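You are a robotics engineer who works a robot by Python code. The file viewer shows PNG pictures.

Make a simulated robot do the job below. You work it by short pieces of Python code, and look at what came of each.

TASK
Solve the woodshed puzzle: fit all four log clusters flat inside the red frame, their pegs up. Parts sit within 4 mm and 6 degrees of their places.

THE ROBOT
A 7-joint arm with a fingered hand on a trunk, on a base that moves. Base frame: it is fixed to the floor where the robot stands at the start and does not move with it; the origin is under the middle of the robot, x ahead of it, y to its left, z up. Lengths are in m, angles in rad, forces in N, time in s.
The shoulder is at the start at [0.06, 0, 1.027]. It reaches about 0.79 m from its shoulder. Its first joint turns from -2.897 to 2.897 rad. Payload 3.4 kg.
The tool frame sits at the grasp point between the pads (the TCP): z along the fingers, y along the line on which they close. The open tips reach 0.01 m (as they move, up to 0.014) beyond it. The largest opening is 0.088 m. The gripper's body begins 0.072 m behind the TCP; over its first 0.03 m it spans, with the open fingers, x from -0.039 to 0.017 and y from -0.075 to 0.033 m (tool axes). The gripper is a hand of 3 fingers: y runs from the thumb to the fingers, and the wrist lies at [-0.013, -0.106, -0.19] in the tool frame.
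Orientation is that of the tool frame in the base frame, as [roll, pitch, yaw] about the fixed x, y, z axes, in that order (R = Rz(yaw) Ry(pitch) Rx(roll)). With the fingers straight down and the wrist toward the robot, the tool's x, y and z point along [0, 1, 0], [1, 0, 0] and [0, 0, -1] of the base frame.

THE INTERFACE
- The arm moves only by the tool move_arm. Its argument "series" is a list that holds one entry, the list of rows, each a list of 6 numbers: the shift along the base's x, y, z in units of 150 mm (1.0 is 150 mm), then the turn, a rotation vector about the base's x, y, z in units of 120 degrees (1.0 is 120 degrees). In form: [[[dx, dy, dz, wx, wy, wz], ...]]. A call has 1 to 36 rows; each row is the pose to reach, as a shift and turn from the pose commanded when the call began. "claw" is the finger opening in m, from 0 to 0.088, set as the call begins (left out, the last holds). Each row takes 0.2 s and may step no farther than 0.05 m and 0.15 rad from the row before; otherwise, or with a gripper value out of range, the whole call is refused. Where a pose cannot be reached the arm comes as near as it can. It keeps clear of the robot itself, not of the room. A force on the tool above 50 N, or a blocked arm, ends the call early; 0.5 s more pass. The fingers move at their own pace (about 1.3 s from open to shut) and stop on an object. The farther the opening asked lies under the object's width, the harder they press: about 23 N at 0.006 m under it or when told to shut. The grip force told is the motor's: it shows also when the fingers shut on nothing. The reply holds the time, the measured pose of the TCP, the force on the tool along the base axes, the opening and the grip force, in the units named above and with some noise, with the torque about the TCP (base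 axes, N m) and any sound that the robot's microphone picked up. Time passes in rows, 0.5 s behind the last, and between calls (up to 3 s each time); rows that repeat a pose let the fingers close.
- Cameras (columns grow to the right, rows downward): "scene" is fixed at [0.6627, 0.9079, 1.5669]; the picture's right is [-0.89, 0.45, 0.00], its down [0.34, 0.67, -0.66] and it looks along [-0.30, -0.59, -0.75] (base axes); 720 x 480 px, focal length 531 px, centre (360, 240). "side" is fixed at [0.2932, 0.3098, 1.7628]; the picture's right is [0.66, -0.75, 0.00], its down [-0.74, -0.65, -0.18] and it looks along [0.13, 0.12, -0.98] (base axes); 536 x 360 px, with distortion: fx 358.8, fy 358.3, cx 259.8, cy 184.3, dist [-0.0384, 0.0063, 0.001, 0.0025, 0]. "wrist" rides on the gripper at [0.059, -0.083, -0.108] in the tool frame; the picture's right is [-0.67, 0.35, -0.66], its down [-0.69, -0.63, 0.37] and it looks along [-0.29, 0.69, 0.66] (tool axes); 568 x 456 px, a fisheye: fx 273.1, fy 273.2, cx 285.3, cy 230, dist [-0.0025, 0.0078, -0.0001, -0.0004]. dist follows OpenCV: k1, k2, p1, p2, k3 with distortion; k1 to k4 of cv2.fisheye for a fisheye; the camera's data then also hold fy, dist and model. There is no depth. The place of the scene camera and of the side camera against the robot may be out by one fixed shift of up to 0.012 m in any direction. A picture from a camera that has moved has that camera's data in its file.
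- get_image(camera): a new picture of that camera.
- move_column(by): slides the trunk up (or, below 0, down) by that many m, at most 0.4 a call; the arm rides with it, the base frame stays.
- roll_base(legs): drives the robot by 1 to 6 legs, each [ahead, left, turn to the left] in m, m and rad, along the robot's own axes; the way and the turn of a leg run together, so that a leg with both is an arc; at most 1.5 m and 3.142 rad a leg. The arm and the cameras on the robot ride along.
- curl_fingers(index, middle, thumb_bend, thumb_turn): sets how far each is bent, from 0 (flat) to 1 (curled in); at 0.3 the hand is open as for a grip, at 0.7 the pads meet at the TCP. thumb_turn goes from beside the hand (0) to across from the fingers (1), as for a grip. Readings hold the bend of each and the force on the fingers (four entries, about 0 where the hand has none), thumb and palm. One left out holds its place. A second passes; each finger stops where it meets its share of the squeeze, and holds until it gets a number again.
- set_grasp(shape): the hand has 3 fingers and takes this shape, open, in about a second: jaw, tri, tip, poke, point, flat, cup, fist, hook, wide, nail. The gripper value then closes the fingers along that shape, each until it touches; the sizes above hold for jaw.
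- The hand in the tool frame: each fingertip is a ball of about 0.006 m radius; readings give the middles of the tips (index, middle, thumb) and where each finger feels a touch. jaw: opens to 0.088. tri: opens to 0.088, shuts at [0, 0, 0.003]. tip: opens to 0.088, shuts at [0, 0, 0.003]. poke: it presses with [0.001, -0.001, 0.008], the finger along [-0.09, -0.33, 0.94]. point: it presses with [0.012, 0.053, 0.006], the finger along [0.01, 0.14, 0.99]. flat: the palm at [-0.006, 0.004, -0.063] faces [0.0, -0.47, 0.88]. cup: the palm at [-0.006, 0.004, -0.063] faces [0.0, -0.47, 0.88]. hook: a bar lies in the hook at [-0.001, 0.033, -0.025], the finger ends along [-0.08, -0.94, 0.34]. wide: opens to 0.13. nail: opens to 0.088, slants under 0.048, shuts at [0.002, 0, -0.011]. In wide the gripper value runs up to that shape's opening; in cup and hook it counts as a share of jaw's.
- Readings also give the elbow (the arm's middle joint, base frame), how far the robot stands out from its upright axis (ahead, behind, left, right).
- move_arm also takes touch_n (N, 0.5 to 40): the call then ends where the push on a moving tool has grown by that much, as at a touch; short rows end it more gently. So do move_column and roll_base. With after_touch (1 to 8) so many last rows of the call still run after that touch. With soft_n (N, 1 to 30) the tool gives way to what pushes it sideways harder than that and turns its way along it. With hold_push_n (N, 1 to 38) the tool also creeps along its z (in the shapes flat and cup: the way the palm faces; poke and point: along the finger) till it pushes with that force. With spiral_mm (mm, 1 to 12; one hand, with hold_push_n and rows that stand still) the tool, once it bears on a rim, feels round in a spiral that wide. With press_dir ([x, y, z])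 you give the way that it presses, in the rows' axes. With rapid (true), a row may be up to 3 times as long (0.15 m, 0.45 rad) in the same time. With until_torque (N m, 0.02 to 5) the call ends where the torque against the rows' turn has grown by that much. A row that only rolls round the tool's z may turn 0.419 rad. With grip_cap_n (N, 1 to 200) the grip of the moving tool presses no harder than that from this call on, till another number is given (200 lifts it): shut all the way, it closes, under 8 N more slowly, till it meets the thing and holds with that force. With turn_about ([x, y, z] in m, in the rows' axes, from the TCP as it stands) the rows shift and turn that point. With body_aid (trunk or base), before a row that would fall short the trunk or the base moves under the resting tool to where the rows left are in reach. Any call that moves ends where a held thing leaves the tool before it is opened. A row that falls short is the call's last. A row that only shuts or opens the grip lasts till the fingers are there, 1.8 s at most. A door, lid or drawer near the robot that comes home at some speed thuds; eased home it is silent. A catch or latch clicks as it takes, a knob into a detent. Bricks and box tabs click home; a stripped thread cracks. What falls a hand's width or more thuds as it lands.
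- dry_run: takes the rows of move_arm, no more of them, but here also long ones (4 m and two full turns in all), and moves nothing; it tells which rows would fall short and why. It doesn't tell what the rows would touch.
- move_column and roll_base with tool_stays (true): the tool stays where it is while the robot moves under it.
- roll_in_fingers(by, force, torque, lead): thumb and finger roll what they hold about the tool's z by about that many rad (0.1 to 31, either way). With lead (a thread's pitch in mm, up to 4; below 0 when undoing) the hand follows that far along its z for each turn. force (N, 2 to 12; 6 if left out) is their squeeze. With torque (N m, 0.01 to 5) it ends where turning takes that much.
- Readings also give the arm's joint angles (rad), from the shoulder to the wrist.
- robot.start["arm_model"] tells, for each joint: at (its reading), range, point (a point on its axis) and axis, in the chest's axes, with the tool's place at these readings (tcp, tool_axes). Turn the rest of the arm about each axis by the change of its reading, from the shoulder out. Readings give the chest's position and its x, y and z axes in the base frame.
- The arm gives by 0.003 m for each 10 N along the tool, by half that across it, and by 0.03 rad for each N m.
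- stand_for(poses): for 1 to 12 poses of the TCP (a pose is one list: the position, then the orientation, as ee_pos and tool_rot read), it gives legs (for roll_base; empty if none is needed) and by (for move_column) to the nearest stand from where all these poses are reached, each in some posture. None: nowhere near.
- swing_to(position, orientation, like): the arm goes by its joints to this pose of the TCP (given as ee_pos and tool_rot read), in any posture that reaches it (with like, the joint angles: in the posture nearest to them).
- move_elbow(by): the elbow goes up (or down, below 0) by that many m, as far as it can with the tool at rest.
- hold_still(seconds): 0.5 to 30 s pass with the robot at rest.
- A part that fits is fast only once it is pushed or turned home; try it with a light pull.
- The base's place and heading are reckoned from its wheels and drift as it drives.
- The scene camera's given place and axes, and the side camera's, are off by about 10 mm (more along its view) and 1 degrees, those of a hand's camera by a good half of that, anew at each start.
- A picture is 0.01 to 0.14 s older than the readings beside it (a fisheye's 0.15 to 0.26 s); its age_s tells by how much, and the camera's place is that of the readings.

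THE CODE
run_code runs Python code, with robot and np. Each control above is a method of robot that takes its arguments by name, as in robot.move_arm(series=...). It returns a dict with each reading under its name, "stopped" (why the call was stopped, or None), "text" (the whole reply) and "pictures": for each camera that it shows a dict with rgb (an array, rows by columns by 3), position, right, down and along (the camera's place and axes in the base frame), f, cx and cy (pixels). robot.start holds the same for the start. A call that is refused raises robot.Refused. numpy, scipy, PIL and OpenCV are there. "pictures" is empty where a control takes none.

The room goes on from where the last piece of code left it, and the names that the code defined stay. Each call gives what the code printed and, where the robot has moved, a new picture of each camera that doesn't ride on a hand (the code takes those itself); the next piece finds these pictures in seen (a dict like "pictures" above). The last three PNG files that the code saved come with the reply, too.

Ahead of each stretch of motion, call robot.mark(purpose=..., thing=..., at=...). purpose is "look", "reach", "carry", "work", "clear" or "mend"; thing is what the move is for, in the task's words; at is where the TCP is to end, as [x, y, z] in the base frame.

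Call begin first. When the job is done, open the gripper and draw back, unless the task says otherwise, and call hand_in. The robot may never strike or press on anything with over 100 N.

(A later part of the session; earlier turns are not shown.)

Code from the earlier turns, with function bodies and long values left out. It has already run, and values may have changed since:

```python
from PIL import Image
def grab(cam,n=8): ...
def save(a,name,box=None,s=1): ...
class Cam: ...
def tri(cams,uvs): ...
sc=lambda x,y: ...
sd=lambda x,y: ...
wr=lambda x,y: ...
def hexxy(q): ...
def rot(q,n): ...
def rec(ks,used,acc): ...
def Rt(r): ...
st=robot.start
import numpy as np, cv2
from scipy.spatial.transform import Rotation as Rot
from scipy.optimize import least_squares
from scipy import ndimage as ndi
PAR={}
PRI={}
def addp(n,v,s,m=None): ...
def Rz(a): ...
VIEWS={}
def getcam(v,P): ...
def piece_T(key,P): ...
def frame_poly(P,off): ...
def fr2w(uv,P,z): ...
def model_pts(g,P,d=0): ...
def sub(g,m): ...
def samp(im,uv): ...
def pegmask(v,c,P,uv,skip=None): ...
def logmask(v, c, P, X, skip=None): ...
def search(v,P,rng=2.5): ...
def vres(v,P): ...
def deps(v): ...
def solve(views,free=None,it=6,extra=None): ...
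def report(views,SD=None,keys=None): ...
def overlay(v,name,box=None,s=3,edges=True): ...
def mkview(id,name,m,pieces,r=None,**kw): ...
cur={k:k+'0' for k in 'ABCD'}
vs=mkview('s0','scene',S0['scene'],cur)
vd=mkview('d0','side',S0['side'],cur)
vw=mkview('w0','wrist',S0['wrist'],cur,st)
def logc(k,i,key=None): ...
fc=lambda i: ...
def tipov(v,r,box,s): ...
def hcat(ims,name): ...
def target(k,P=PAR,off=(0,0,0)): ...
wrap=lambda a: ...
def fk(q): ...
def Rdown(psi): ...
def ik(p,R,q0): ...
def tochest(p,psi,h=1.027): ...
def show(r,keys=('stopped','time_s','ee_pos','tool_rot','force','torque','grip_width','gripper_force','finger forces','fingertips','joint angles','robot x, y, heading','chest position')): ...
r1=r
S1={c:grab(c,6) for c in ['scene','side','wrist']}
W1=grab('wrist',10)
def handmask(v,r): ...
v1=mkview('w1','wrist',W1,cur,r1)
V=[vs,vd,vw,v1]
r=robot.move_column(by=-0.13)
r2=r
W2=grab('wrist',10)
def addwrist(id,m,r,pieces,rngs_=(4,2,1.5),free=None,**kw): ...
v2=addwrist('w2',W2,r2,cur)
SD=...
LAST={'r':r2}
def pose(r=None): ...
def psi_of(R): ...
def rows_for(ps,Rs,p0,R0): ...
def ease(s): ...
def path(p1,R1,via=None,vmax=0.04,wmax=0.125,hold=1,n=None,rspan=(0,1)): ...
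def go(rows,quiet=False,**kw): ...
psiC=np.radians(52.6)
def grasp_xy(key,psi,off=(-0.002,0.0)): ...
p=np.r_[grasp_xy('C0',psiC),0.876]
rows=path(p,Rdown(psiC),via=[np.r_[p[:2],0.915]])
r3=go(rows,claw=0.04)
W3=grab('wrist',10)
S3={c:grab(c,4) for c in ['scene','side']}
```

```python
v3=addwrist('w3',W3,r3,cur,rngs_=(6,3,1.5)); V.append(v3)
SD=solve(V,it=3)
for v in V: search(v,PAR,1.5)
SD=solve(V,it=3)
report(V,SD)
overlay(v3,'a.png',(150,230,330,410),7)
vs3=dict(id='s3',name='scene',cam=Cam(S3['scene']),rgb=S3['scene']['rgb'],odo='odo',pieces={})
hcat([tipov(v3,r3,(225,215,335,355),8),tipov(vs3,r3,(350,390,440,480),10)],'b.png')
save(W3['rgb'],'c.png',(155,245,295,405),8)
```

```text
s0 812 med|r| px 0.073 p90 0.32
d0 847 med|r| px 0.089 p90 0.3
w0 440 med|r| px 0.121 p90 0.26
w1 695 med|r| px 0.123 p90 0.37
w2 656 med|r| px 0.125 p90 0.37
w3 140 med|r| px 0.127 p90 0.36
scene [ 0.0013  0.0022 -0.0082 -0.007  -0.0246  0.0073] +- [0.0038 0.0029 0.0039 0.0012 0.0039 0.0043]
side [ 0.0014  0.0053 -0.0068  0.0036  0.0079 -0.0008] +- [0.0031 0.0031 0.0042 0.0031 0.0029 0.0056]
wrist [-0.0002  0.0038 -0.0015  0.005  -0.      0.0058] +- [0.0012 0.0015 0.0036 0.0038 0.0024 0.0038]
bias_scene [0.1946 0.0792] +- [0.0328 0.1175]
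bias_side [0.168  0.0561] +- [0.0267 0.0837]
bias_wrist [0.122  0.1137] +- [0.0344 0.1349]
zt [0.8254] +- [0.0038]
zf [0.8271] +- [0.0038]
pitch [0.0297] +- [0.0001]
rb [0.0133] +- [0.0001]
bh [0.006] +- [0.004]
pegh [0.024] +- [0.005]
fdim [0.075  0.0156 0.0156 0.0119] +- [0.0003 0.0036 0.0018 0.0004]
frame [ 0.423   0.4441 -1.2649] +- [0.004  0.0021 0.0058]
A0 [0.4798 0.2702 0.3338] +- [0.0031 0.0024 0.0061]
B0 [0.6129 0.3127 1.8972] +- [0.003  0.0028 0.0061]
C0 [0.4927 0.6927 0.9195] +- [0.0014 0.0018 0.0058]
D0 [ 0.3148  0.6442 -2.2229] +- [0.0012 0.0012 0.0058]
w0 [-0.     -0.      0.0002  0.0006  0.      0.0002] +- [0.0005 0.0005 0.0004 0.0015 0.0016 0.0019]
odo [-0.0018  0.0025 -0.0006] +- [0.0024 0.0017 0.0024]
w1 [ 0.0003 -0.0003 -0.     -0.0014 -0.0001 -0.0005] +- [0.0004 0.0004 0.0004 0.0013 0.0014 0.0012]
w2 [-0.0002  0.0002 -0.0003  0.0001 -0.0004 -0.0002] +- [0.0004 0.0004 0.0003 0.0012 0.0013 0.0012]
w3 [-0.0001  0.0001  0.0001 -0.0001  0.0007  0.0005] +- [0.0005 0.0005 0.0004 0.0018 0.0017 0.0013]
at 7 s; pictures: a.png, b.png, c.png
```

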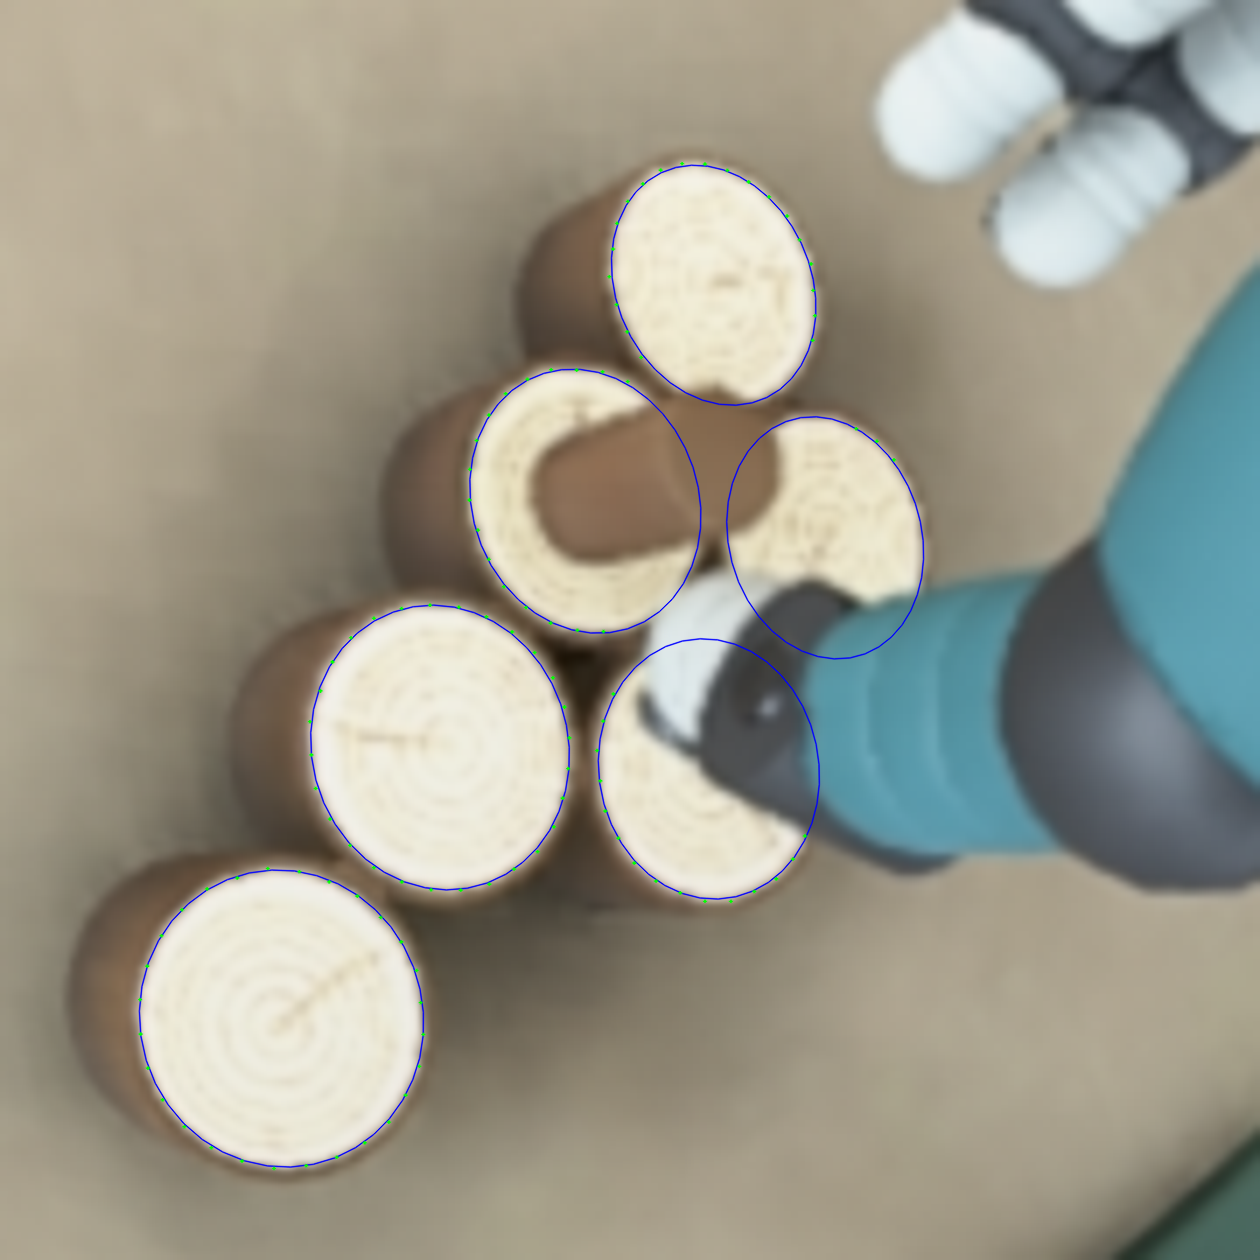

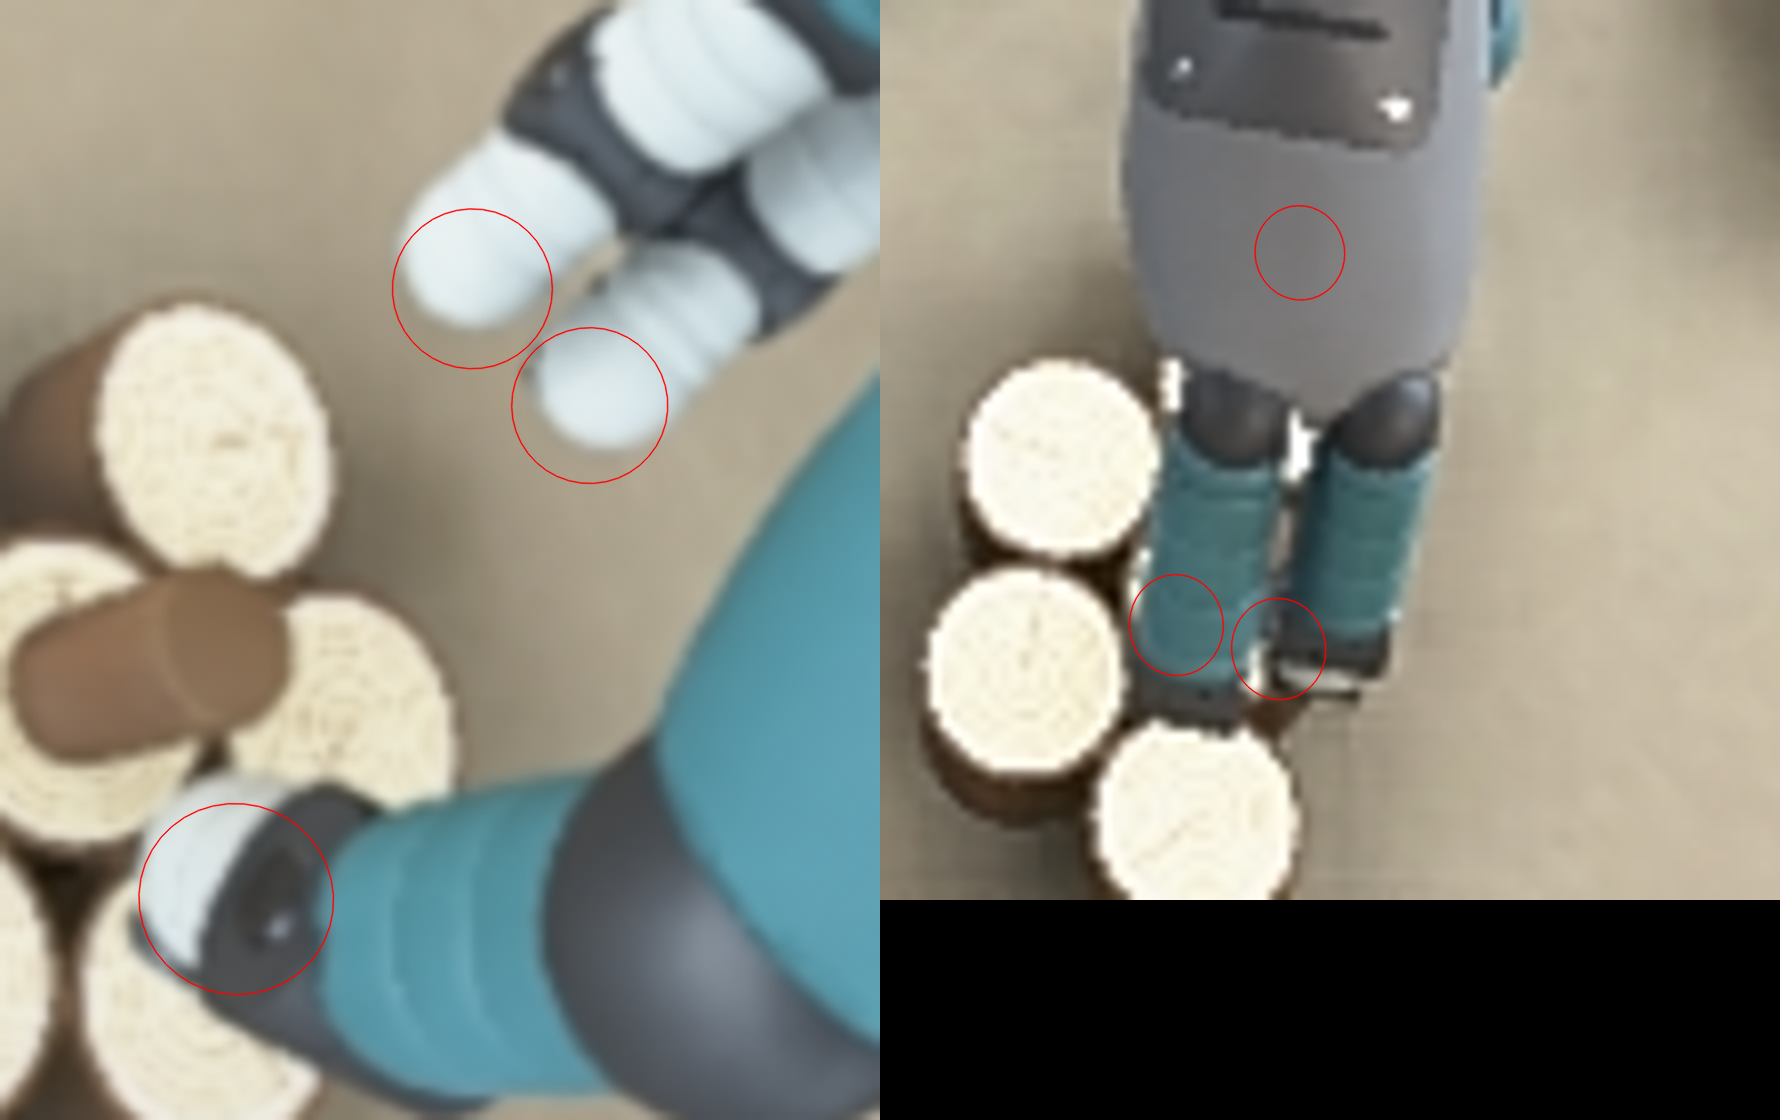

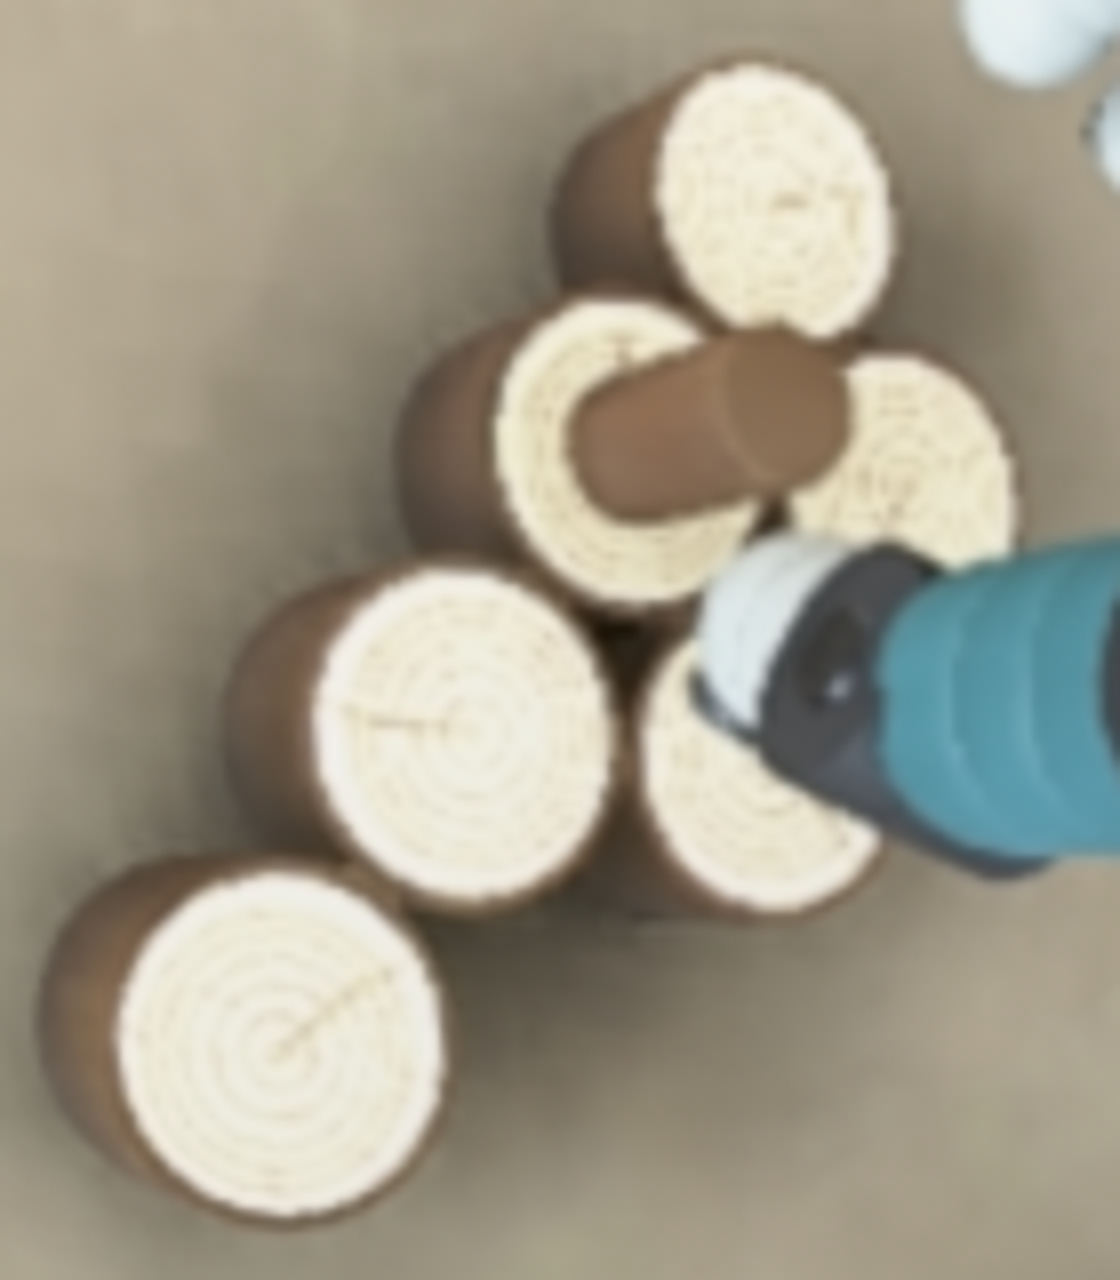

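```python
def tipf(r,i,odo=None):
    X=np.array(r['ee_pos'])+Rt(r)@np.array(r['fingertips'][i])
    if odo is None: return lambda P:X
    def f(P):
        o=P[odo]; return Rz(o[2])@(X-[.3,.3,0])+[.3+o[0],.3+o[1],0]
    return f
px=lambda x,y,b,s:np.array([b[0]+x/s-.5,b[1]+y/s-.5])
v3['pts']=[(tipf(r3,0),px(470,260,(225,215),8),2),(tipf(r3,1),px(607,383,(225,215),8),2),(tipf(r3,2),px(232,868,(225,215),8),3)]
vw['pts']=[(tipf(st,0,'odo'),px(180,322,(280,190),10),2.5),(tipf(st,1,'odo'),px(315,475,(280,190),10),2.5)]
vs['pts']=[(tipf(st,0,'odo'),px(232,402,(205,55),10),1.5),(tipf(st,2,'odo'),px(768,250,(205,55),10),1.5)]
SD=solve(V,it=4); report([],SD,['wrist','zt','zf','pitch','C0','frame','odo'])
c=getcam(v3,PAR); R,t=piece_T('C0',PAR)
# outer radius, log height and peg height from the silhouettes
def circ_fit(uvs,cen,z=None,r=None):
    def f(x):
        zz=x[0] if z is None else z; rr=x[1] if r is None else r
        X=c.onz(uvs,t[2]+zz); return np.linalg.norm(X[:,:2]-cen[:2],axis=1)-rr
    return least_squares(f,[-.02 if r and r>.01 else .02,.01]).x
P7=lambda L:np.array([px(x,y,(150,230),7) for x,y in L])
cen5=logc('C',5)(PAR); cen1=logc('C',1)(PAR)
print('outer r',circ_fit(P7([(282,1183),(380,1150),(436,1030)]),cen5,z=0)[1],circ_fit(P7([(690,150),(800,205),(829,300)]),cen1,z=0)[1])
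print('log h',circ_fit(P7([(67,995),(100,900)]),cen5,r=.0145)[0],circ_fit(P7([(515,295),(535,225)]),cen1,r=.0145)[0])
print('peg r',circ_fit(P7([(532,490),(545,445),(575,558)]),t,z=0)[1])
print('peg h',circ_fit(P7([(779,465),(668,440),(715,387),(735,532)]),t))
# the board: its corners
print('board z',tri([getcam(vs,PAR),getcam(vd,PAR),getcam(v2,PAR),getcam(v1,PAR)],[px(471,888,(170,210),4),px(653,125,(150,75),6),px(862,281,(0,100),3),px(945,309,(0,150),4)]))
print('board z',tri([getcam(vs,PAR),getcam(vd,PAR),getcam(v2,PAR),getcam(v1,PAR)],[px(937,444,(170,210),4),px(433,630,(150,75),6),px(560,823,(0,100),3),px(596,856,(0,150),4)]))
```

```text
wrist [-0.0006  0.0039  0.0009  0.0056 -0.0005  0.0049] +- [0.0008 0.0009 0.0011 0.0026 0.0018 0.0025]
zt [0.823] +- [0.0014]
zf [0.8246] +- [0.0014]
pitch [0.0297] +- [0.0001]
frame [ 0.4233  0.4435 -1.2662] +- [0.0037 0.0014 0.0037]
C0 [0.4933 0.6921 0.9181] +- [0.0011 0.0007 0.0038]
odo [-0.0021  0.002  -0.0011] +- [0.0019 0.0015 0.0024]
outer r 0.014716231413105147 0.015401743957944075
log h -0.01841164314998537 -0.018988862998760892
peg r 0.006550717960895569
peg h [0.02350739 0.00630983]
board z (array([0.60245738, 0.60349   , 0.80981105]), [array([-0.7,  0. ]), array([-0.4,  0.1]), array([ 0.1, -0.1]), array([0. , 0.3])])
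board z (array([0.3580853 , 0.51817129, 0.81209372]), [array([0.4, 0.1]), array([ 0.3, -0.2]), array([-0.2,  0.1]), array([0.1, 0.2])])
at 7 s; pictures: none, as the robot has not moved
```

```python
p=np.r_[grasp_xy('C0',psiC,(-0.0015,0.0)),PAR['zt'][0]+0.015]
robot.mark(purpose='reach',thing='peg of the roof log cluster',at=[float(x) for x in p])
p0,_=pose()
r4=go(path(p,Rdown(psiC),via=[np.r_[p[:2],p0[2]-0.01]],n=5,hold=0),claw=0.032); print(p)
W4=grab('wrist',8)
v4=addwrist('w4',W4,r4,cur); V.append(v4)
SD=solve(V,it=3); report([v4],SD,['wrist','zt','C0','w4'])
R,t=piece_T('C0',PAR); print('peg in tool',(t-pose()[0])@pose()[1])
hcat([tipov(v4,r4,(170,200,340,390),6)],'a.png')
```

```text
time_s: 8.2
ee_pos: [0.4918, 0.6943, 0.8367]
tool_rot: [-3.138, 0.003, 2.488]
force: [-0.4, -0.1, -0.2]
torque: [-0.02, -0.02, 0.01]
grip_width: 0.0299
gripper_force: 0.0
shape: jaw
bend: [0.55, 0.55, 0.57, 1.0]
finger forces: [0.1, 0.1, 0.1, 0.0, 0.0, 0.1]
fingertips: [[0.0054, 0.0218, 0.0037], [-0.0081, 0.0213, 0.0041], [0.0003, -0.0235, 0.0029]]
joint angles: [-0.208, 0.548, 0.187, 1.381, 0.12, 0.602, -0.356]
elbow: [0.2039, 0.4069, 1.1055]
joints allow a turn about the tool's z of: [1.571, -1.047]
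trunk travel left (down, up): [-0.37, 0.22]
robot x, y, heading: [0.0028, 0.302, 0.302]
stands out: [0.631, 0.272, 0.277, 0.262]
chest position: [0.0067, 0.3045, 0.8973]
chest axes: [[0.9545, 0.2982, 0.0], [-0.2982, 0.9545, -0.0008], [-0.0003, 0.0008, 1.0]]
[0.49213088 0.69305554 0.83796291]
w4 87 med|r| px 0.104 p90 0.28
wrist [-0.0013  0.0041  0.0009  0.0037  0.0011  0.0075] +- [0.0007 0.0008 0.001  0.0025 0.0017 0.0024]
zt [0.8243] +- [0.0013]
C0 [0.4923 0.6916 0.9212] +- [0.001  0.0006 0.0035]
w4 [ 0.0012  0.0005 -0.0006 -0.0005 -0.0001  0.0026] +- [0.0003 0.0003 0.0003 0.0018 0.0018 0.0012]
peg in tool [-0.00199629 -0.00177912  0.01244637]
at 8 s; pictures: scene, side, a.png
```

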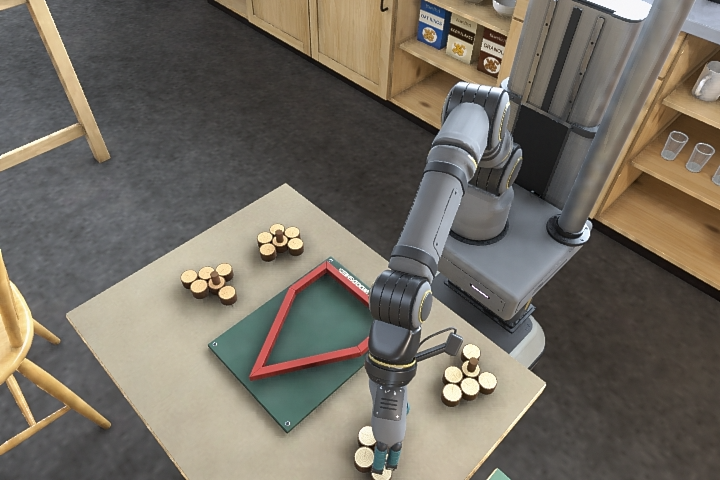

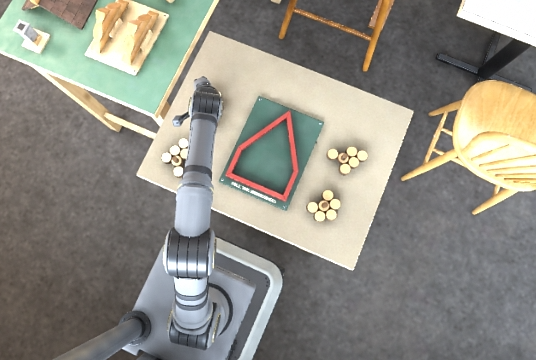

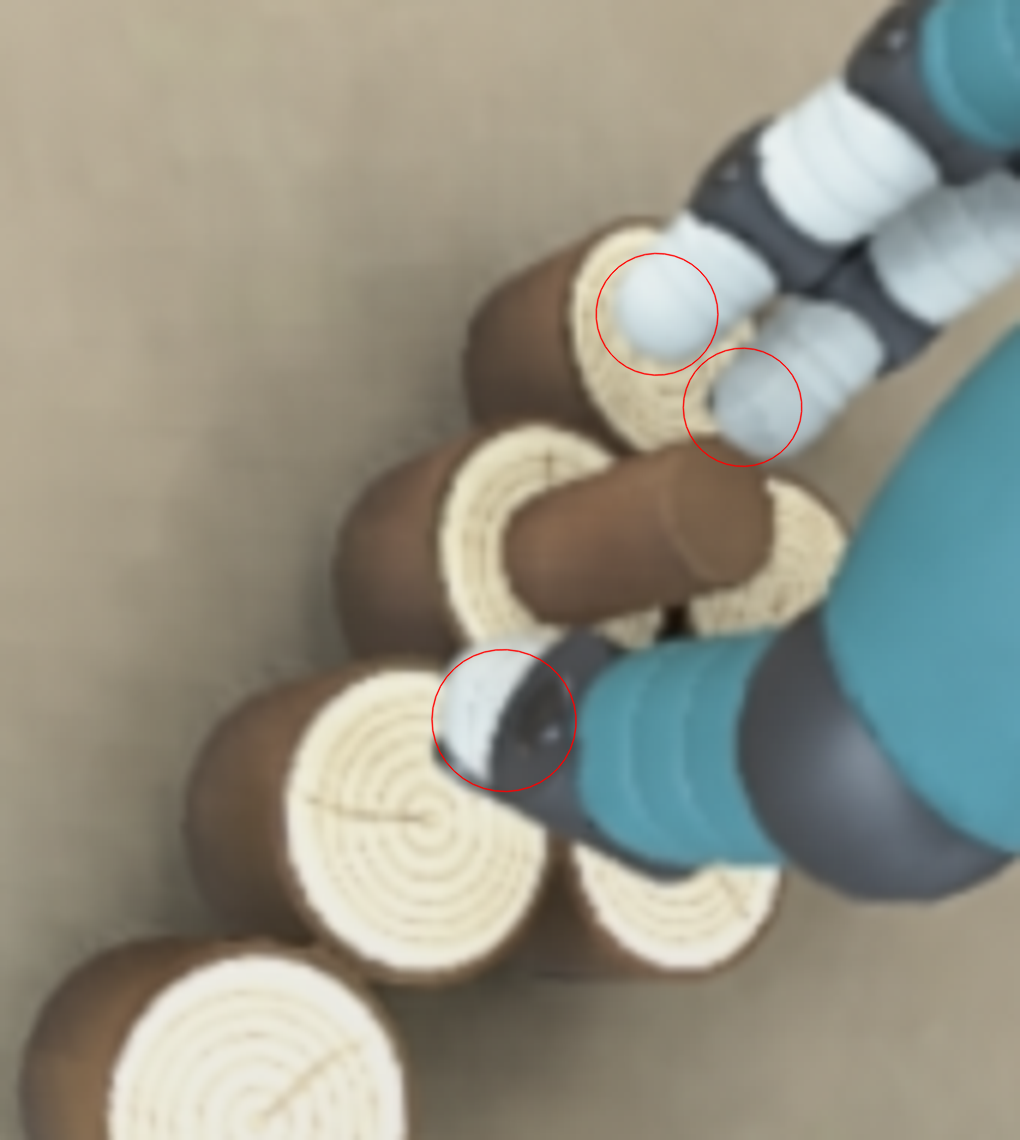

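```python
for k in PRI:
    if k in VIEWS and VIEWS[k]['name']=='wrist': PRI[k]=(PRI[k][0],np.array([.0008]*3+[.003]*3))
p0,R0=pose()
p=p0+R0@np.array([0,-0.0015,-0.0005])
robot.mark(purpose='reach',thing='peg of the roof log cluster',at=[float(x) for x in p])
rows=rows_for([p]*4,[R0]*4,p0,R0)
r5=go(rows,claw=0.0,grip_cap_n=15)
W5=grab('wrist',8)
save(W5['rgb'],'a.png',(160,200,360,430),5)
```

```text
time_s: 9.6
ee_pos: [0.49, 0.6928, 0.8368]
tool_rot: [-3.14, 0.003, 2.488]
force: [-0.2, 0.1, 0.2]
mean force: [0.19, 0.24, 0.19]
torque: [0.04, -0.01, 0.0]
grip_width: 0.0054
gripper_force: 10.3
shape: jaw
bend: [0.71, 0.65, 0.67, 1.0]
finger forces: [4.4, 6.8, 0.0, 0.1, 7.4, 0.0]
fingertips: [[0.0046, 0.0028, 0.0018], [-0.0095, 0.0112, 0.0039], [0.0011, -0.0073, 0.0022]]
touch: [[0.0009, 0.0013, 0.0017], [-0.0079, 0.008, 0.0046], [-0.0011, -0.0041, 0.0016]]
joint angles: [-0.202, 0.541, 0.188, 1.389, 0.124, 0.6, -0.36]
elbow: [0.2043, 0.4082, 1.1018]
joints allow a turn about the tool's z of: [1.745, -1.047]
trunk travel left (down, up): [-0.37, 0.22]
robot x, y, heading: [0.0028, 0.302, 0.302]
stands out: [0.624, 0.272, 0.277, 0.262]
chest position: [0.0066, 0.3045, 0.8973]
chest axes: [[0.9545, 0.2982, 0.0001], [-0.2982, 0.9545, -0.0008], [-0.0004, 0.0008, 1.0]]
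at 10 s; pictures: scene, side, a.png
```

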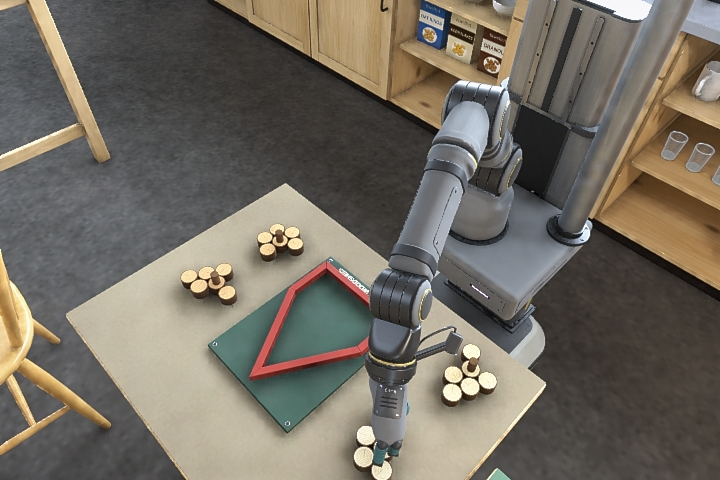

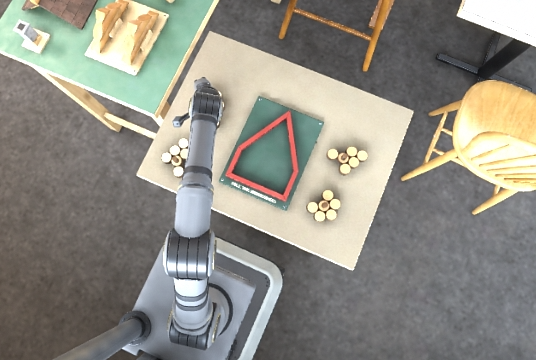

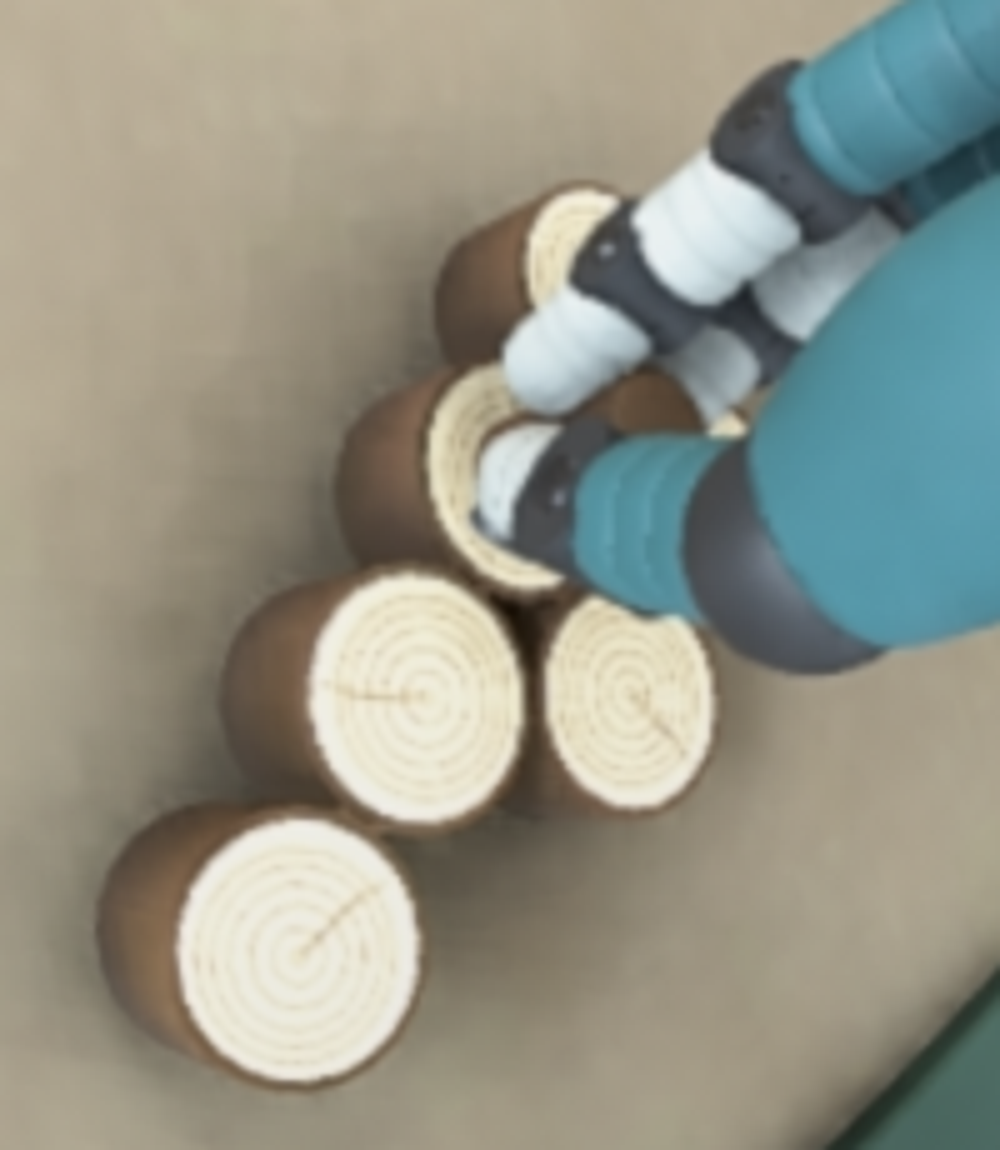

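```python
def add6(key,R,t):
    yaw=np.arctan2(R[1,0],R[0,0]); 
    for _ in range(3):
        rv=Rot.from_matrix(R@Rz(yaw).T).as_rotvec(); yaw+=rv[2]
    addp(key,[t[0],t[1],yaw,t[2],rv[0],rv[1]],[.02,.02,.4,.02,.2,.2])
def inhand(key,v):
    R,t=piece_T(key,PAR); j=PAR[v['id']]; Rtl=Rot.from_rotvec(j[3:]).as_matrix()@v['Rt']; p=v['tcp']+j[:3]
    return Rtl.T@R,Rtl.T@(t-p)
def descr(key,v):
    Rh,th=inhand(key,v); q=PAR[key]
    print(key,'world',np.round(q[[0,1,3]],4),'yaw',np.degrees(q[2]).round(2),'tilt',np.degrees(q[4:]).round(2),'| in tool',np.round(th*1000,2),'up',np.degrees(Rh[:2,2]).round(2),'yaw',np.degrees(np.arctan2(Rh[0,0],Rh[1,0])).round(2))
def fit_held(id,m,r,k,key,R,t,others,rngs_=(8,5,3,1.5,1.5)):
    add6(key,R,t); pcs=dict(others); pcs[k]=key
    v=mkview(id,'wrist',m,pcs,r); v['mask']=handmask(v,r)
    for rng in rngs_:
        search(v,PAR,rng); SD=solve([v],free=[id,key],it=4)
    report([v],SD); descr(key,v); return v
R,t=piece_T('C0',PAR); p5,R5=pose()
v5=fit_held('w5',W5,r5,'C','C5',R,np.r_[(p5+R5@[-.005,.001,0])[:2],t[2]],{k:cur[k] for k in 'ABD'})
overlay(v5,'a.png',(160,200,360,430),5)
print(PAR['C0'],np.degrees(PAR['C0'][2]))
```

```text
w5 94 med|r| px 0.14 p90 0.27
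C5 [0.4919 0.6893 0.9683 0.8247 0.0049 0.0134] +- [0.0002 0.0002 0.0034 0.0005 0.0057 0.008 ]
w5 [-0.0009 -0.001   0.0002 -0.0003  0.0006  0.0015] +- [0.0001 0.0002 0.0005 0.002  0.002  0.0018]
C5 world [0.4919 0.6893 0.8247] yaw 55.48 tilt [0.28 0.77] | in tool [-3.74 -0.3  12.34] up [-0.94  0.12] yaw 2.84
[0.49230552 0.69161555 0.92117502] 52.77944080256913
at 10 s; pictures: a.png
```

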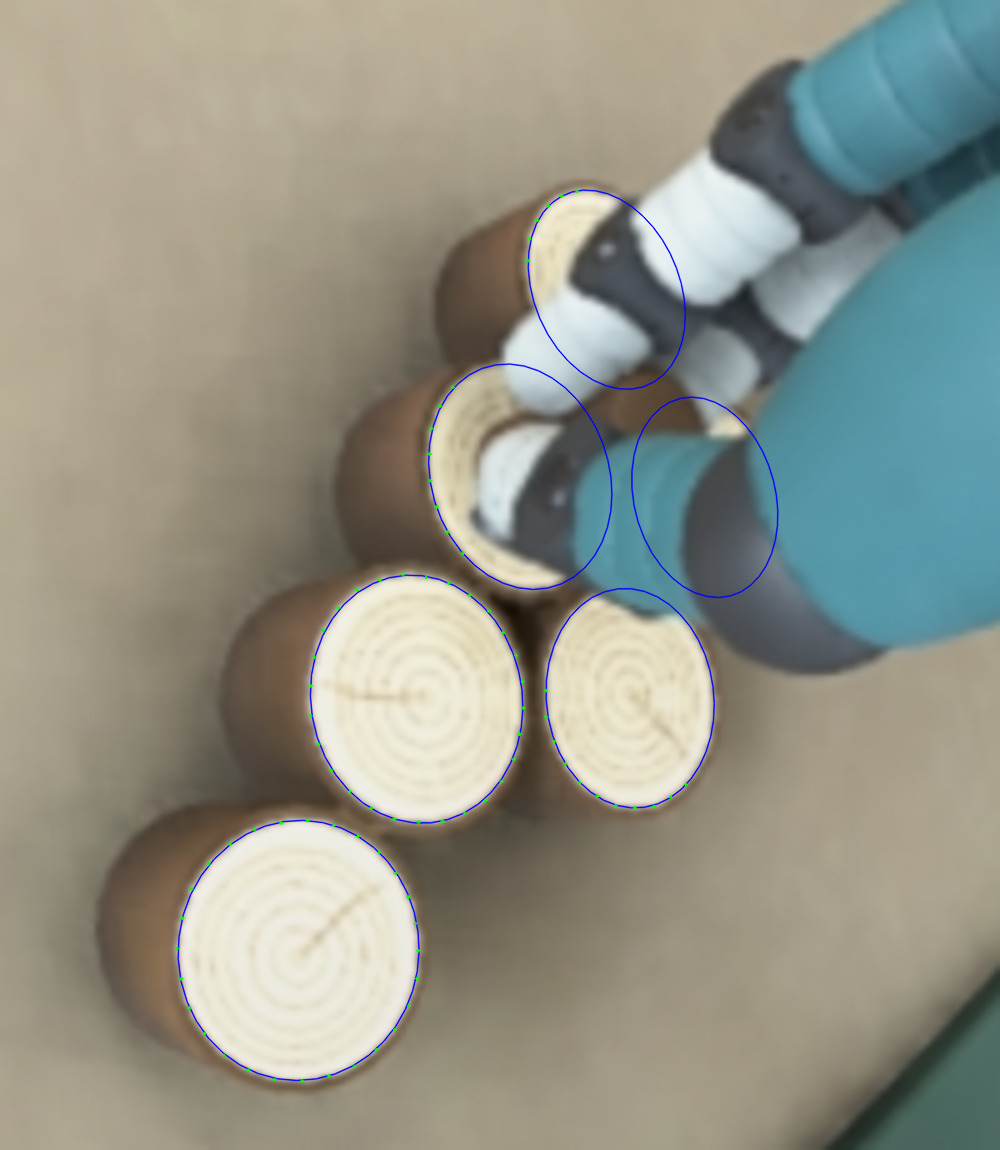

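```python
p0,R0=pose(); p=p0+[0,0,0.04]
robot.mark(purpose='carry',thing='log cluster for the roof',at=[float(x) for x in p])
r6=go(path(p,R0,n=5,hold=0))
W6=grab('wrist',8)
Rh,th=inhand('C5',v5); p6,R6=pose()
v6=fit_held('w6',W6,r6,'C','C6',R6@Rh,p6+R6@th,{k:cur[k] for k in 'ABD'})
overlay(v6,'a.png',(160,200,360,430),5)
```

```text
time_s: 10.7
ee_pos: [0.4906, 0.6929, 0.8466]
tool_rot: [-3.138, 0.003, 2.488]
force: [0.4, 0.2, 0.4]
torque: [-0.04, 0.02, -0.02]
grip_width: 0.0
gripper_force: 11.5
shape: jaw
bend: [0.69, 0.71, 0.7, 1.0]
finger forces: [0.1, 0.0, 0.0, 0.1, 0.1, 0.1]
fingertips: [[0.0041, 0.0042, 0.0031], [-0.0092, 0.0025, 0.0027], [-0.0004, -0.005, 0.0036]]
joint angles: [-0.206, 0.534, 0.187, 1.372, 0.119, 0.623, -0.351]
elbow: [0.2015, 0.4047, 1.1029]
joints allow a turn about the tool's z of: [1.571, -1.047]
trunk travel left (down, up): [-0.37, 0.22]
robot x, y, heading: [0.0028, 0.302, 0.302]
stands out: [0.618, 0.272, 0.277, 0.262]
chest position: [0.0067, 0.3046, 0.8973]
chest axes: [[0.9545, 0.2982, 0.0], [-0.2982, 0.9545, -0.0009], [-0.0002, 0.0008, 1.0]]
stopped in row 4: the held thing left the tool; the commanded pose is now the measured one
w6 24 med|r| px 0.151 p90 0.39
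C6 [0.496  0.6885 1.0362 0.8266 0.0355 0.1022] +- [0.0015 0.0004 0.027  0.0024 0.0413 0.0202]
w6 [-0.0005 -0.0005  0.0003 -0.0003  0.0009  0.0008] +- [0.0001 0.0002 0.0005 0.002  0.0019 0.0018]
C6 world [0.496  0.6885 0.8266] yaw 59.37 tilt [2.03 5.85] | in tool [-7.02  0.59 20.4 ] up [-6.02  1.69] yaw 6.84
at 11 s; pictures: scene, side, a.png
```

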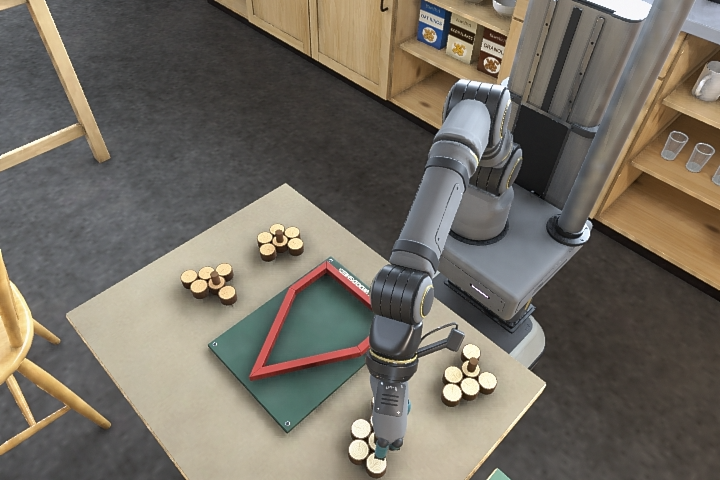

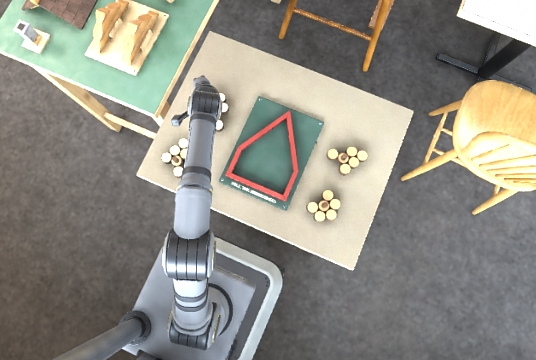

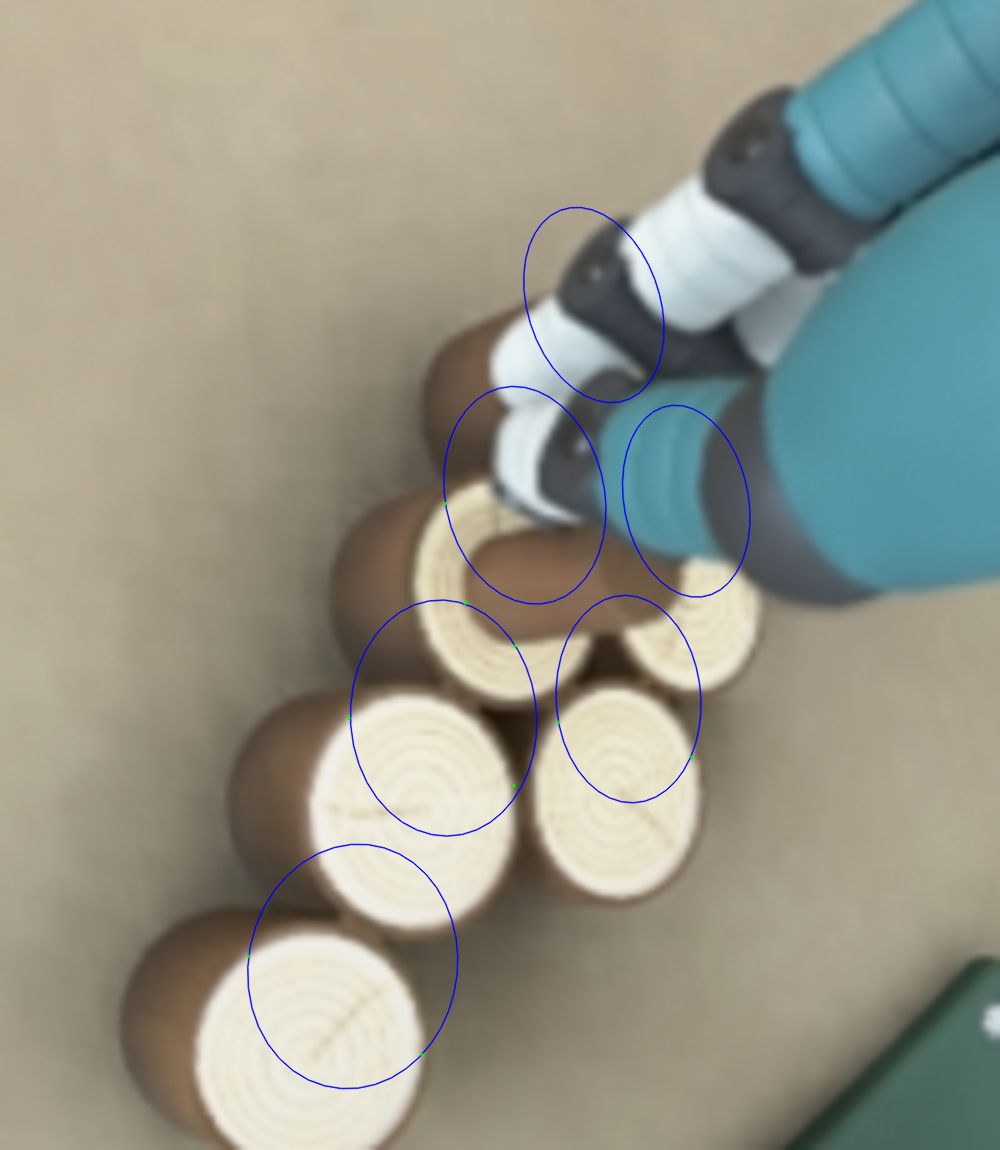

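```python
for k in ['C6']: PAR.pop(k); PRI.pop(k)
W6=grab('wrist',8); S6={c:grab(c,4) for c in ['scene','side']}
PAR['w6'][:]=0
v6=mkview('w6','wrist',W6,cur,r6); c=getcam(v6,PAR)
X=c.onz([px(308,1058,(160,200),5),px(412,812,(160,200),5)],PAR['zt'][0]); d=X[1]-X[0]; a=np.arctan2(d[1],d[0])
addp('C1',[*(X[1]+d)[:2],a],[.03,.03,.3]); cur['C']='C1'; v6['pieces']=dict(cur); v6['mask']=handmask(v6,r6)
for rng in (5,3,1.5):
    search(v6,PAR,rng); solve([v6],free=['w6','C1'],it=3)
vs6=mkview('s6','scene',S6['scene'],{'C':'C1'},odo='odo',frame=False)
m=np.zeros((480,720),bool); m[:,371:]=True; m[460:,:]=False; vs6['mask']=m; search(vs6,PAR,2)
# touch calibration: peg axis in the tool frame from the three touches
TOUCH=[('C5',v5,np.array([-0.0054,0.0010]),0.0005)]
def extra(P):
    out=[]
    for key,v,xy,s in TOUCH:
        Rh,th=inhand(key,v); q=th+Rh[:,2]*(0.003-th[2])/Rh[2,2]; out+=list((q[:2]-xy)/s)
    return np.array(out)
V+= [v5,v6,vs6]
SD=solve(V,it=4,extra=extra); report(V,SD,['wrist','zt','zf','pitch','C1','frame','odo','w1','w2','w3','w4','w5','w6']); descr('C5',v5)
print('peg in tool',inhand('C1',v6)[1], np.degrees(PAR['C1'][2]))
overlay(v6,'a.png',(160,200,360,456),4)
```

```text
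s0 816 med|r| px 0.083 p90 0.32
d0 847 med|r| px 0.089 p90 0.3
w0 444 med|r| px 0.12 p90 0.28
w1 695 med|r| px 0.124 p90 0.38
w2 656 med|r| px 0.126 p90 0.37
w3 146 med|r| px 0.119 p90 0.31
w4 87 med|r| px 0.088 p90 0.23
w5 94 med|r| px 0.119 p90 0.26
w6 111 med|r| px 0.116 p90 0.26
s6 83 med|r| px 0.081 p90 0.3
wrist [-0.0022  0.0045  0.0016  0.0025  0.0014  0.0087] +- [0.0005 0.0005 0.0009 0.0025 0.0019 0.0025]
zt [0.8218] +- [0.001]
zf [0.8235] +- [0.001]
pitch [0.0298] +- [0.0001]
frame [ 0.4252  0.4427 -1.2622] +- [0.0035 0.0013 0.0034]
odo [ 0.0005  0.0015 -0.0021] +- [0.0019 0.0017 0.0031]
w1 [ 0.0004  0.      0.0003 -0.0013 -0.0003 -0.0019] +- [0.0005 0.0005 0.0005 0.0017 0.0017 0.0013]
w2 [-0.      0.0005 -0.0003  0.0002 -0.0007 -0.0017] +- [0.0005 0.0005 0.0003 0.0016 0.0016 0.0013]
w3 [-0.0005 -0.0003 -0.      0.0005  0.0014 -0.0009] +- [0.0003 0.0003 0.0003 0.0024 0.0022 0.0014]
w4 [ 0.0017  0.0009 -0.0016 -0.0005  0.0001  0.0023] +- [0.0003 0.0003 0.0004 0.0024 0.0025 0.0014]
w5 [-0.0004 -0.0006  0.0001 -0.0002  0.0002  0.001 ] +- [0.0003 0.0003 0.0005 0.002  0.002  0.0018]
w6 [-0.     -0.0001  0.0004 -0.0006 -0.0006 -0.    ] +- [0.0003 0.0003 0.0003 0.0019 0.0018 0.0013]
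C1 [0.496  0.6766 1.0025] +- [0.0005 0.0005 0.0038]
C5 world [0.494  0.6898 0.823 ] yaw 55.5 tilt [0.21 0.75] | in tool [-4.97  0.77 13.84] up [-0.89  0.19] yaw 2.9
peg in tool [-0.01411695 -0.00946286  0.02522035] 57.437586055173625
at 11 s; pictures: a.png
```

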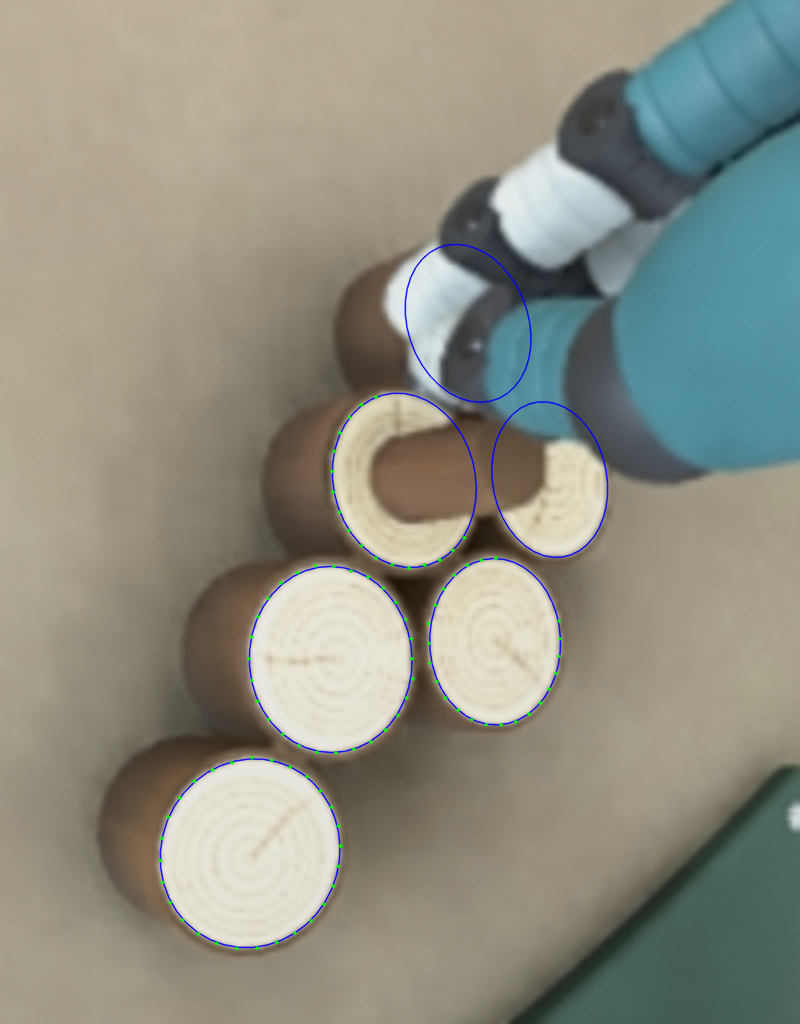

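```python
CMD={'p':pose(r6)[0],'R':pose(r6)[1]}
def pose(r=None):
    if r is None: return CMD['p'].copy(),CMD['R'].copy()
    return np.array(r['ee_pos']),Rt(r)
def go(rows,quiet=False,**kw):
    r=robot.move_arm(series=[rows],**kw); LAST['r']=r
    if r['stopped']: CMD['p'],CMD['R']=pose(r)
    else:
        CMD['p']=CMD['p']+np.array(rows[-1][:3])*0.15; CMD['R']=Rot.from_rotvec(np.array(rows[-1][3:])*np.radians(120)).as_matrix()@CMD['R']
    if not quiet:
        for l in r['text'].split('\n'):
            if not l.startswith(('elbow','joints allow','trunk','robot x','stands','chest','shape')): print(l)
        print('meas-cmd mm',np.round((pose(r)[0]-CMD['p'])*1000,2),'deg',np.degrees(Rot.from_matrix(pose(r)[1]@CMD['R'].T).as_rotvec()).round(2))
    return r
PRI['w4']=(PRI['w4'][0],np.array([.003]*3+[.005]*3))
SD=solve(V,it=2,extra=extra)
GOFF=(0.0,0.0)
p=np.r_[grasp_xy('C1',psiC,GOFF),PAR['zt'][0]+0.0155]
robot.mark(purpose='mend',thing='peg of the roof log cluster',at=[float(x) for x in p])
rows=[[0.]*6]+path(p,Rdown(psiC),n=4,hold=1)
r7=go(rows,claw=0.032); print(p)
W7=grab('wrist',8)
v7=addwrist('w7',W7,r7,cur); V.append(v7)
SD=solve(V,it=2,extra=extra); report([v7],SD,['wrist','zt','C1','w7'])
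print('peg in tool',inhand('C1',v7)[1])
hcat([tipov(v7,r7,(170,200,340,390),5)],'a.png')
```

```text
time_s: 13.3
ee_pos: [0.4967, 0.6766, 0.8381]
tool_rot: [-3.14, 0.003, 2.488]
force: [0.3, -0.3, 0.2]
torque: [0.0, 0.02, -0.02]
grip_width: 0.0321
gripper_force: 0.0
bend: [0.56, 0.56, 0.55, 1.0]
finger forces: [0.0, 0.0, 0.0, 0.0, 0.0, 0.0]
fingertips: [[0.0055, 0.0224, 0.0026], [-0.0101, 0.023, 0.0032], [-0.0002, -0.0212, 0.002]]
joint angles: [-0.152, 0.524, 0.208, 1.421, 0.148, 0.593, -0.412]
meas-cmd mm [ 0.36 -0.09  1.23] deg [-0.18 -0.08 -0.05]
[0.49633891 0.67669389 0.83687458]
w7 93 med|r| px 0.093 p90 0.24
wrist [-0.002   0.0047  0.0017  0.0036  0.0007  0.0079] +- [0.0005 0.0005 0.0009 0.0025 0.0019 0.0024]
zt [0.8218] +- [0.001]
C1 [0.4962 0.6762 1.0028] +- [0.0005 0.0004 0.0036]
w7 [ 0.0002  0.0013 -0.0006  0.0007 -0.0008  0.0002] +- [0.0003 0.0003 0.0003 0.0018 0.0018 0.0012]
peg in tool [-0.00047806 -0.00175624  0.01568481]
at 13 s; pictures: scene, side, a.png
```

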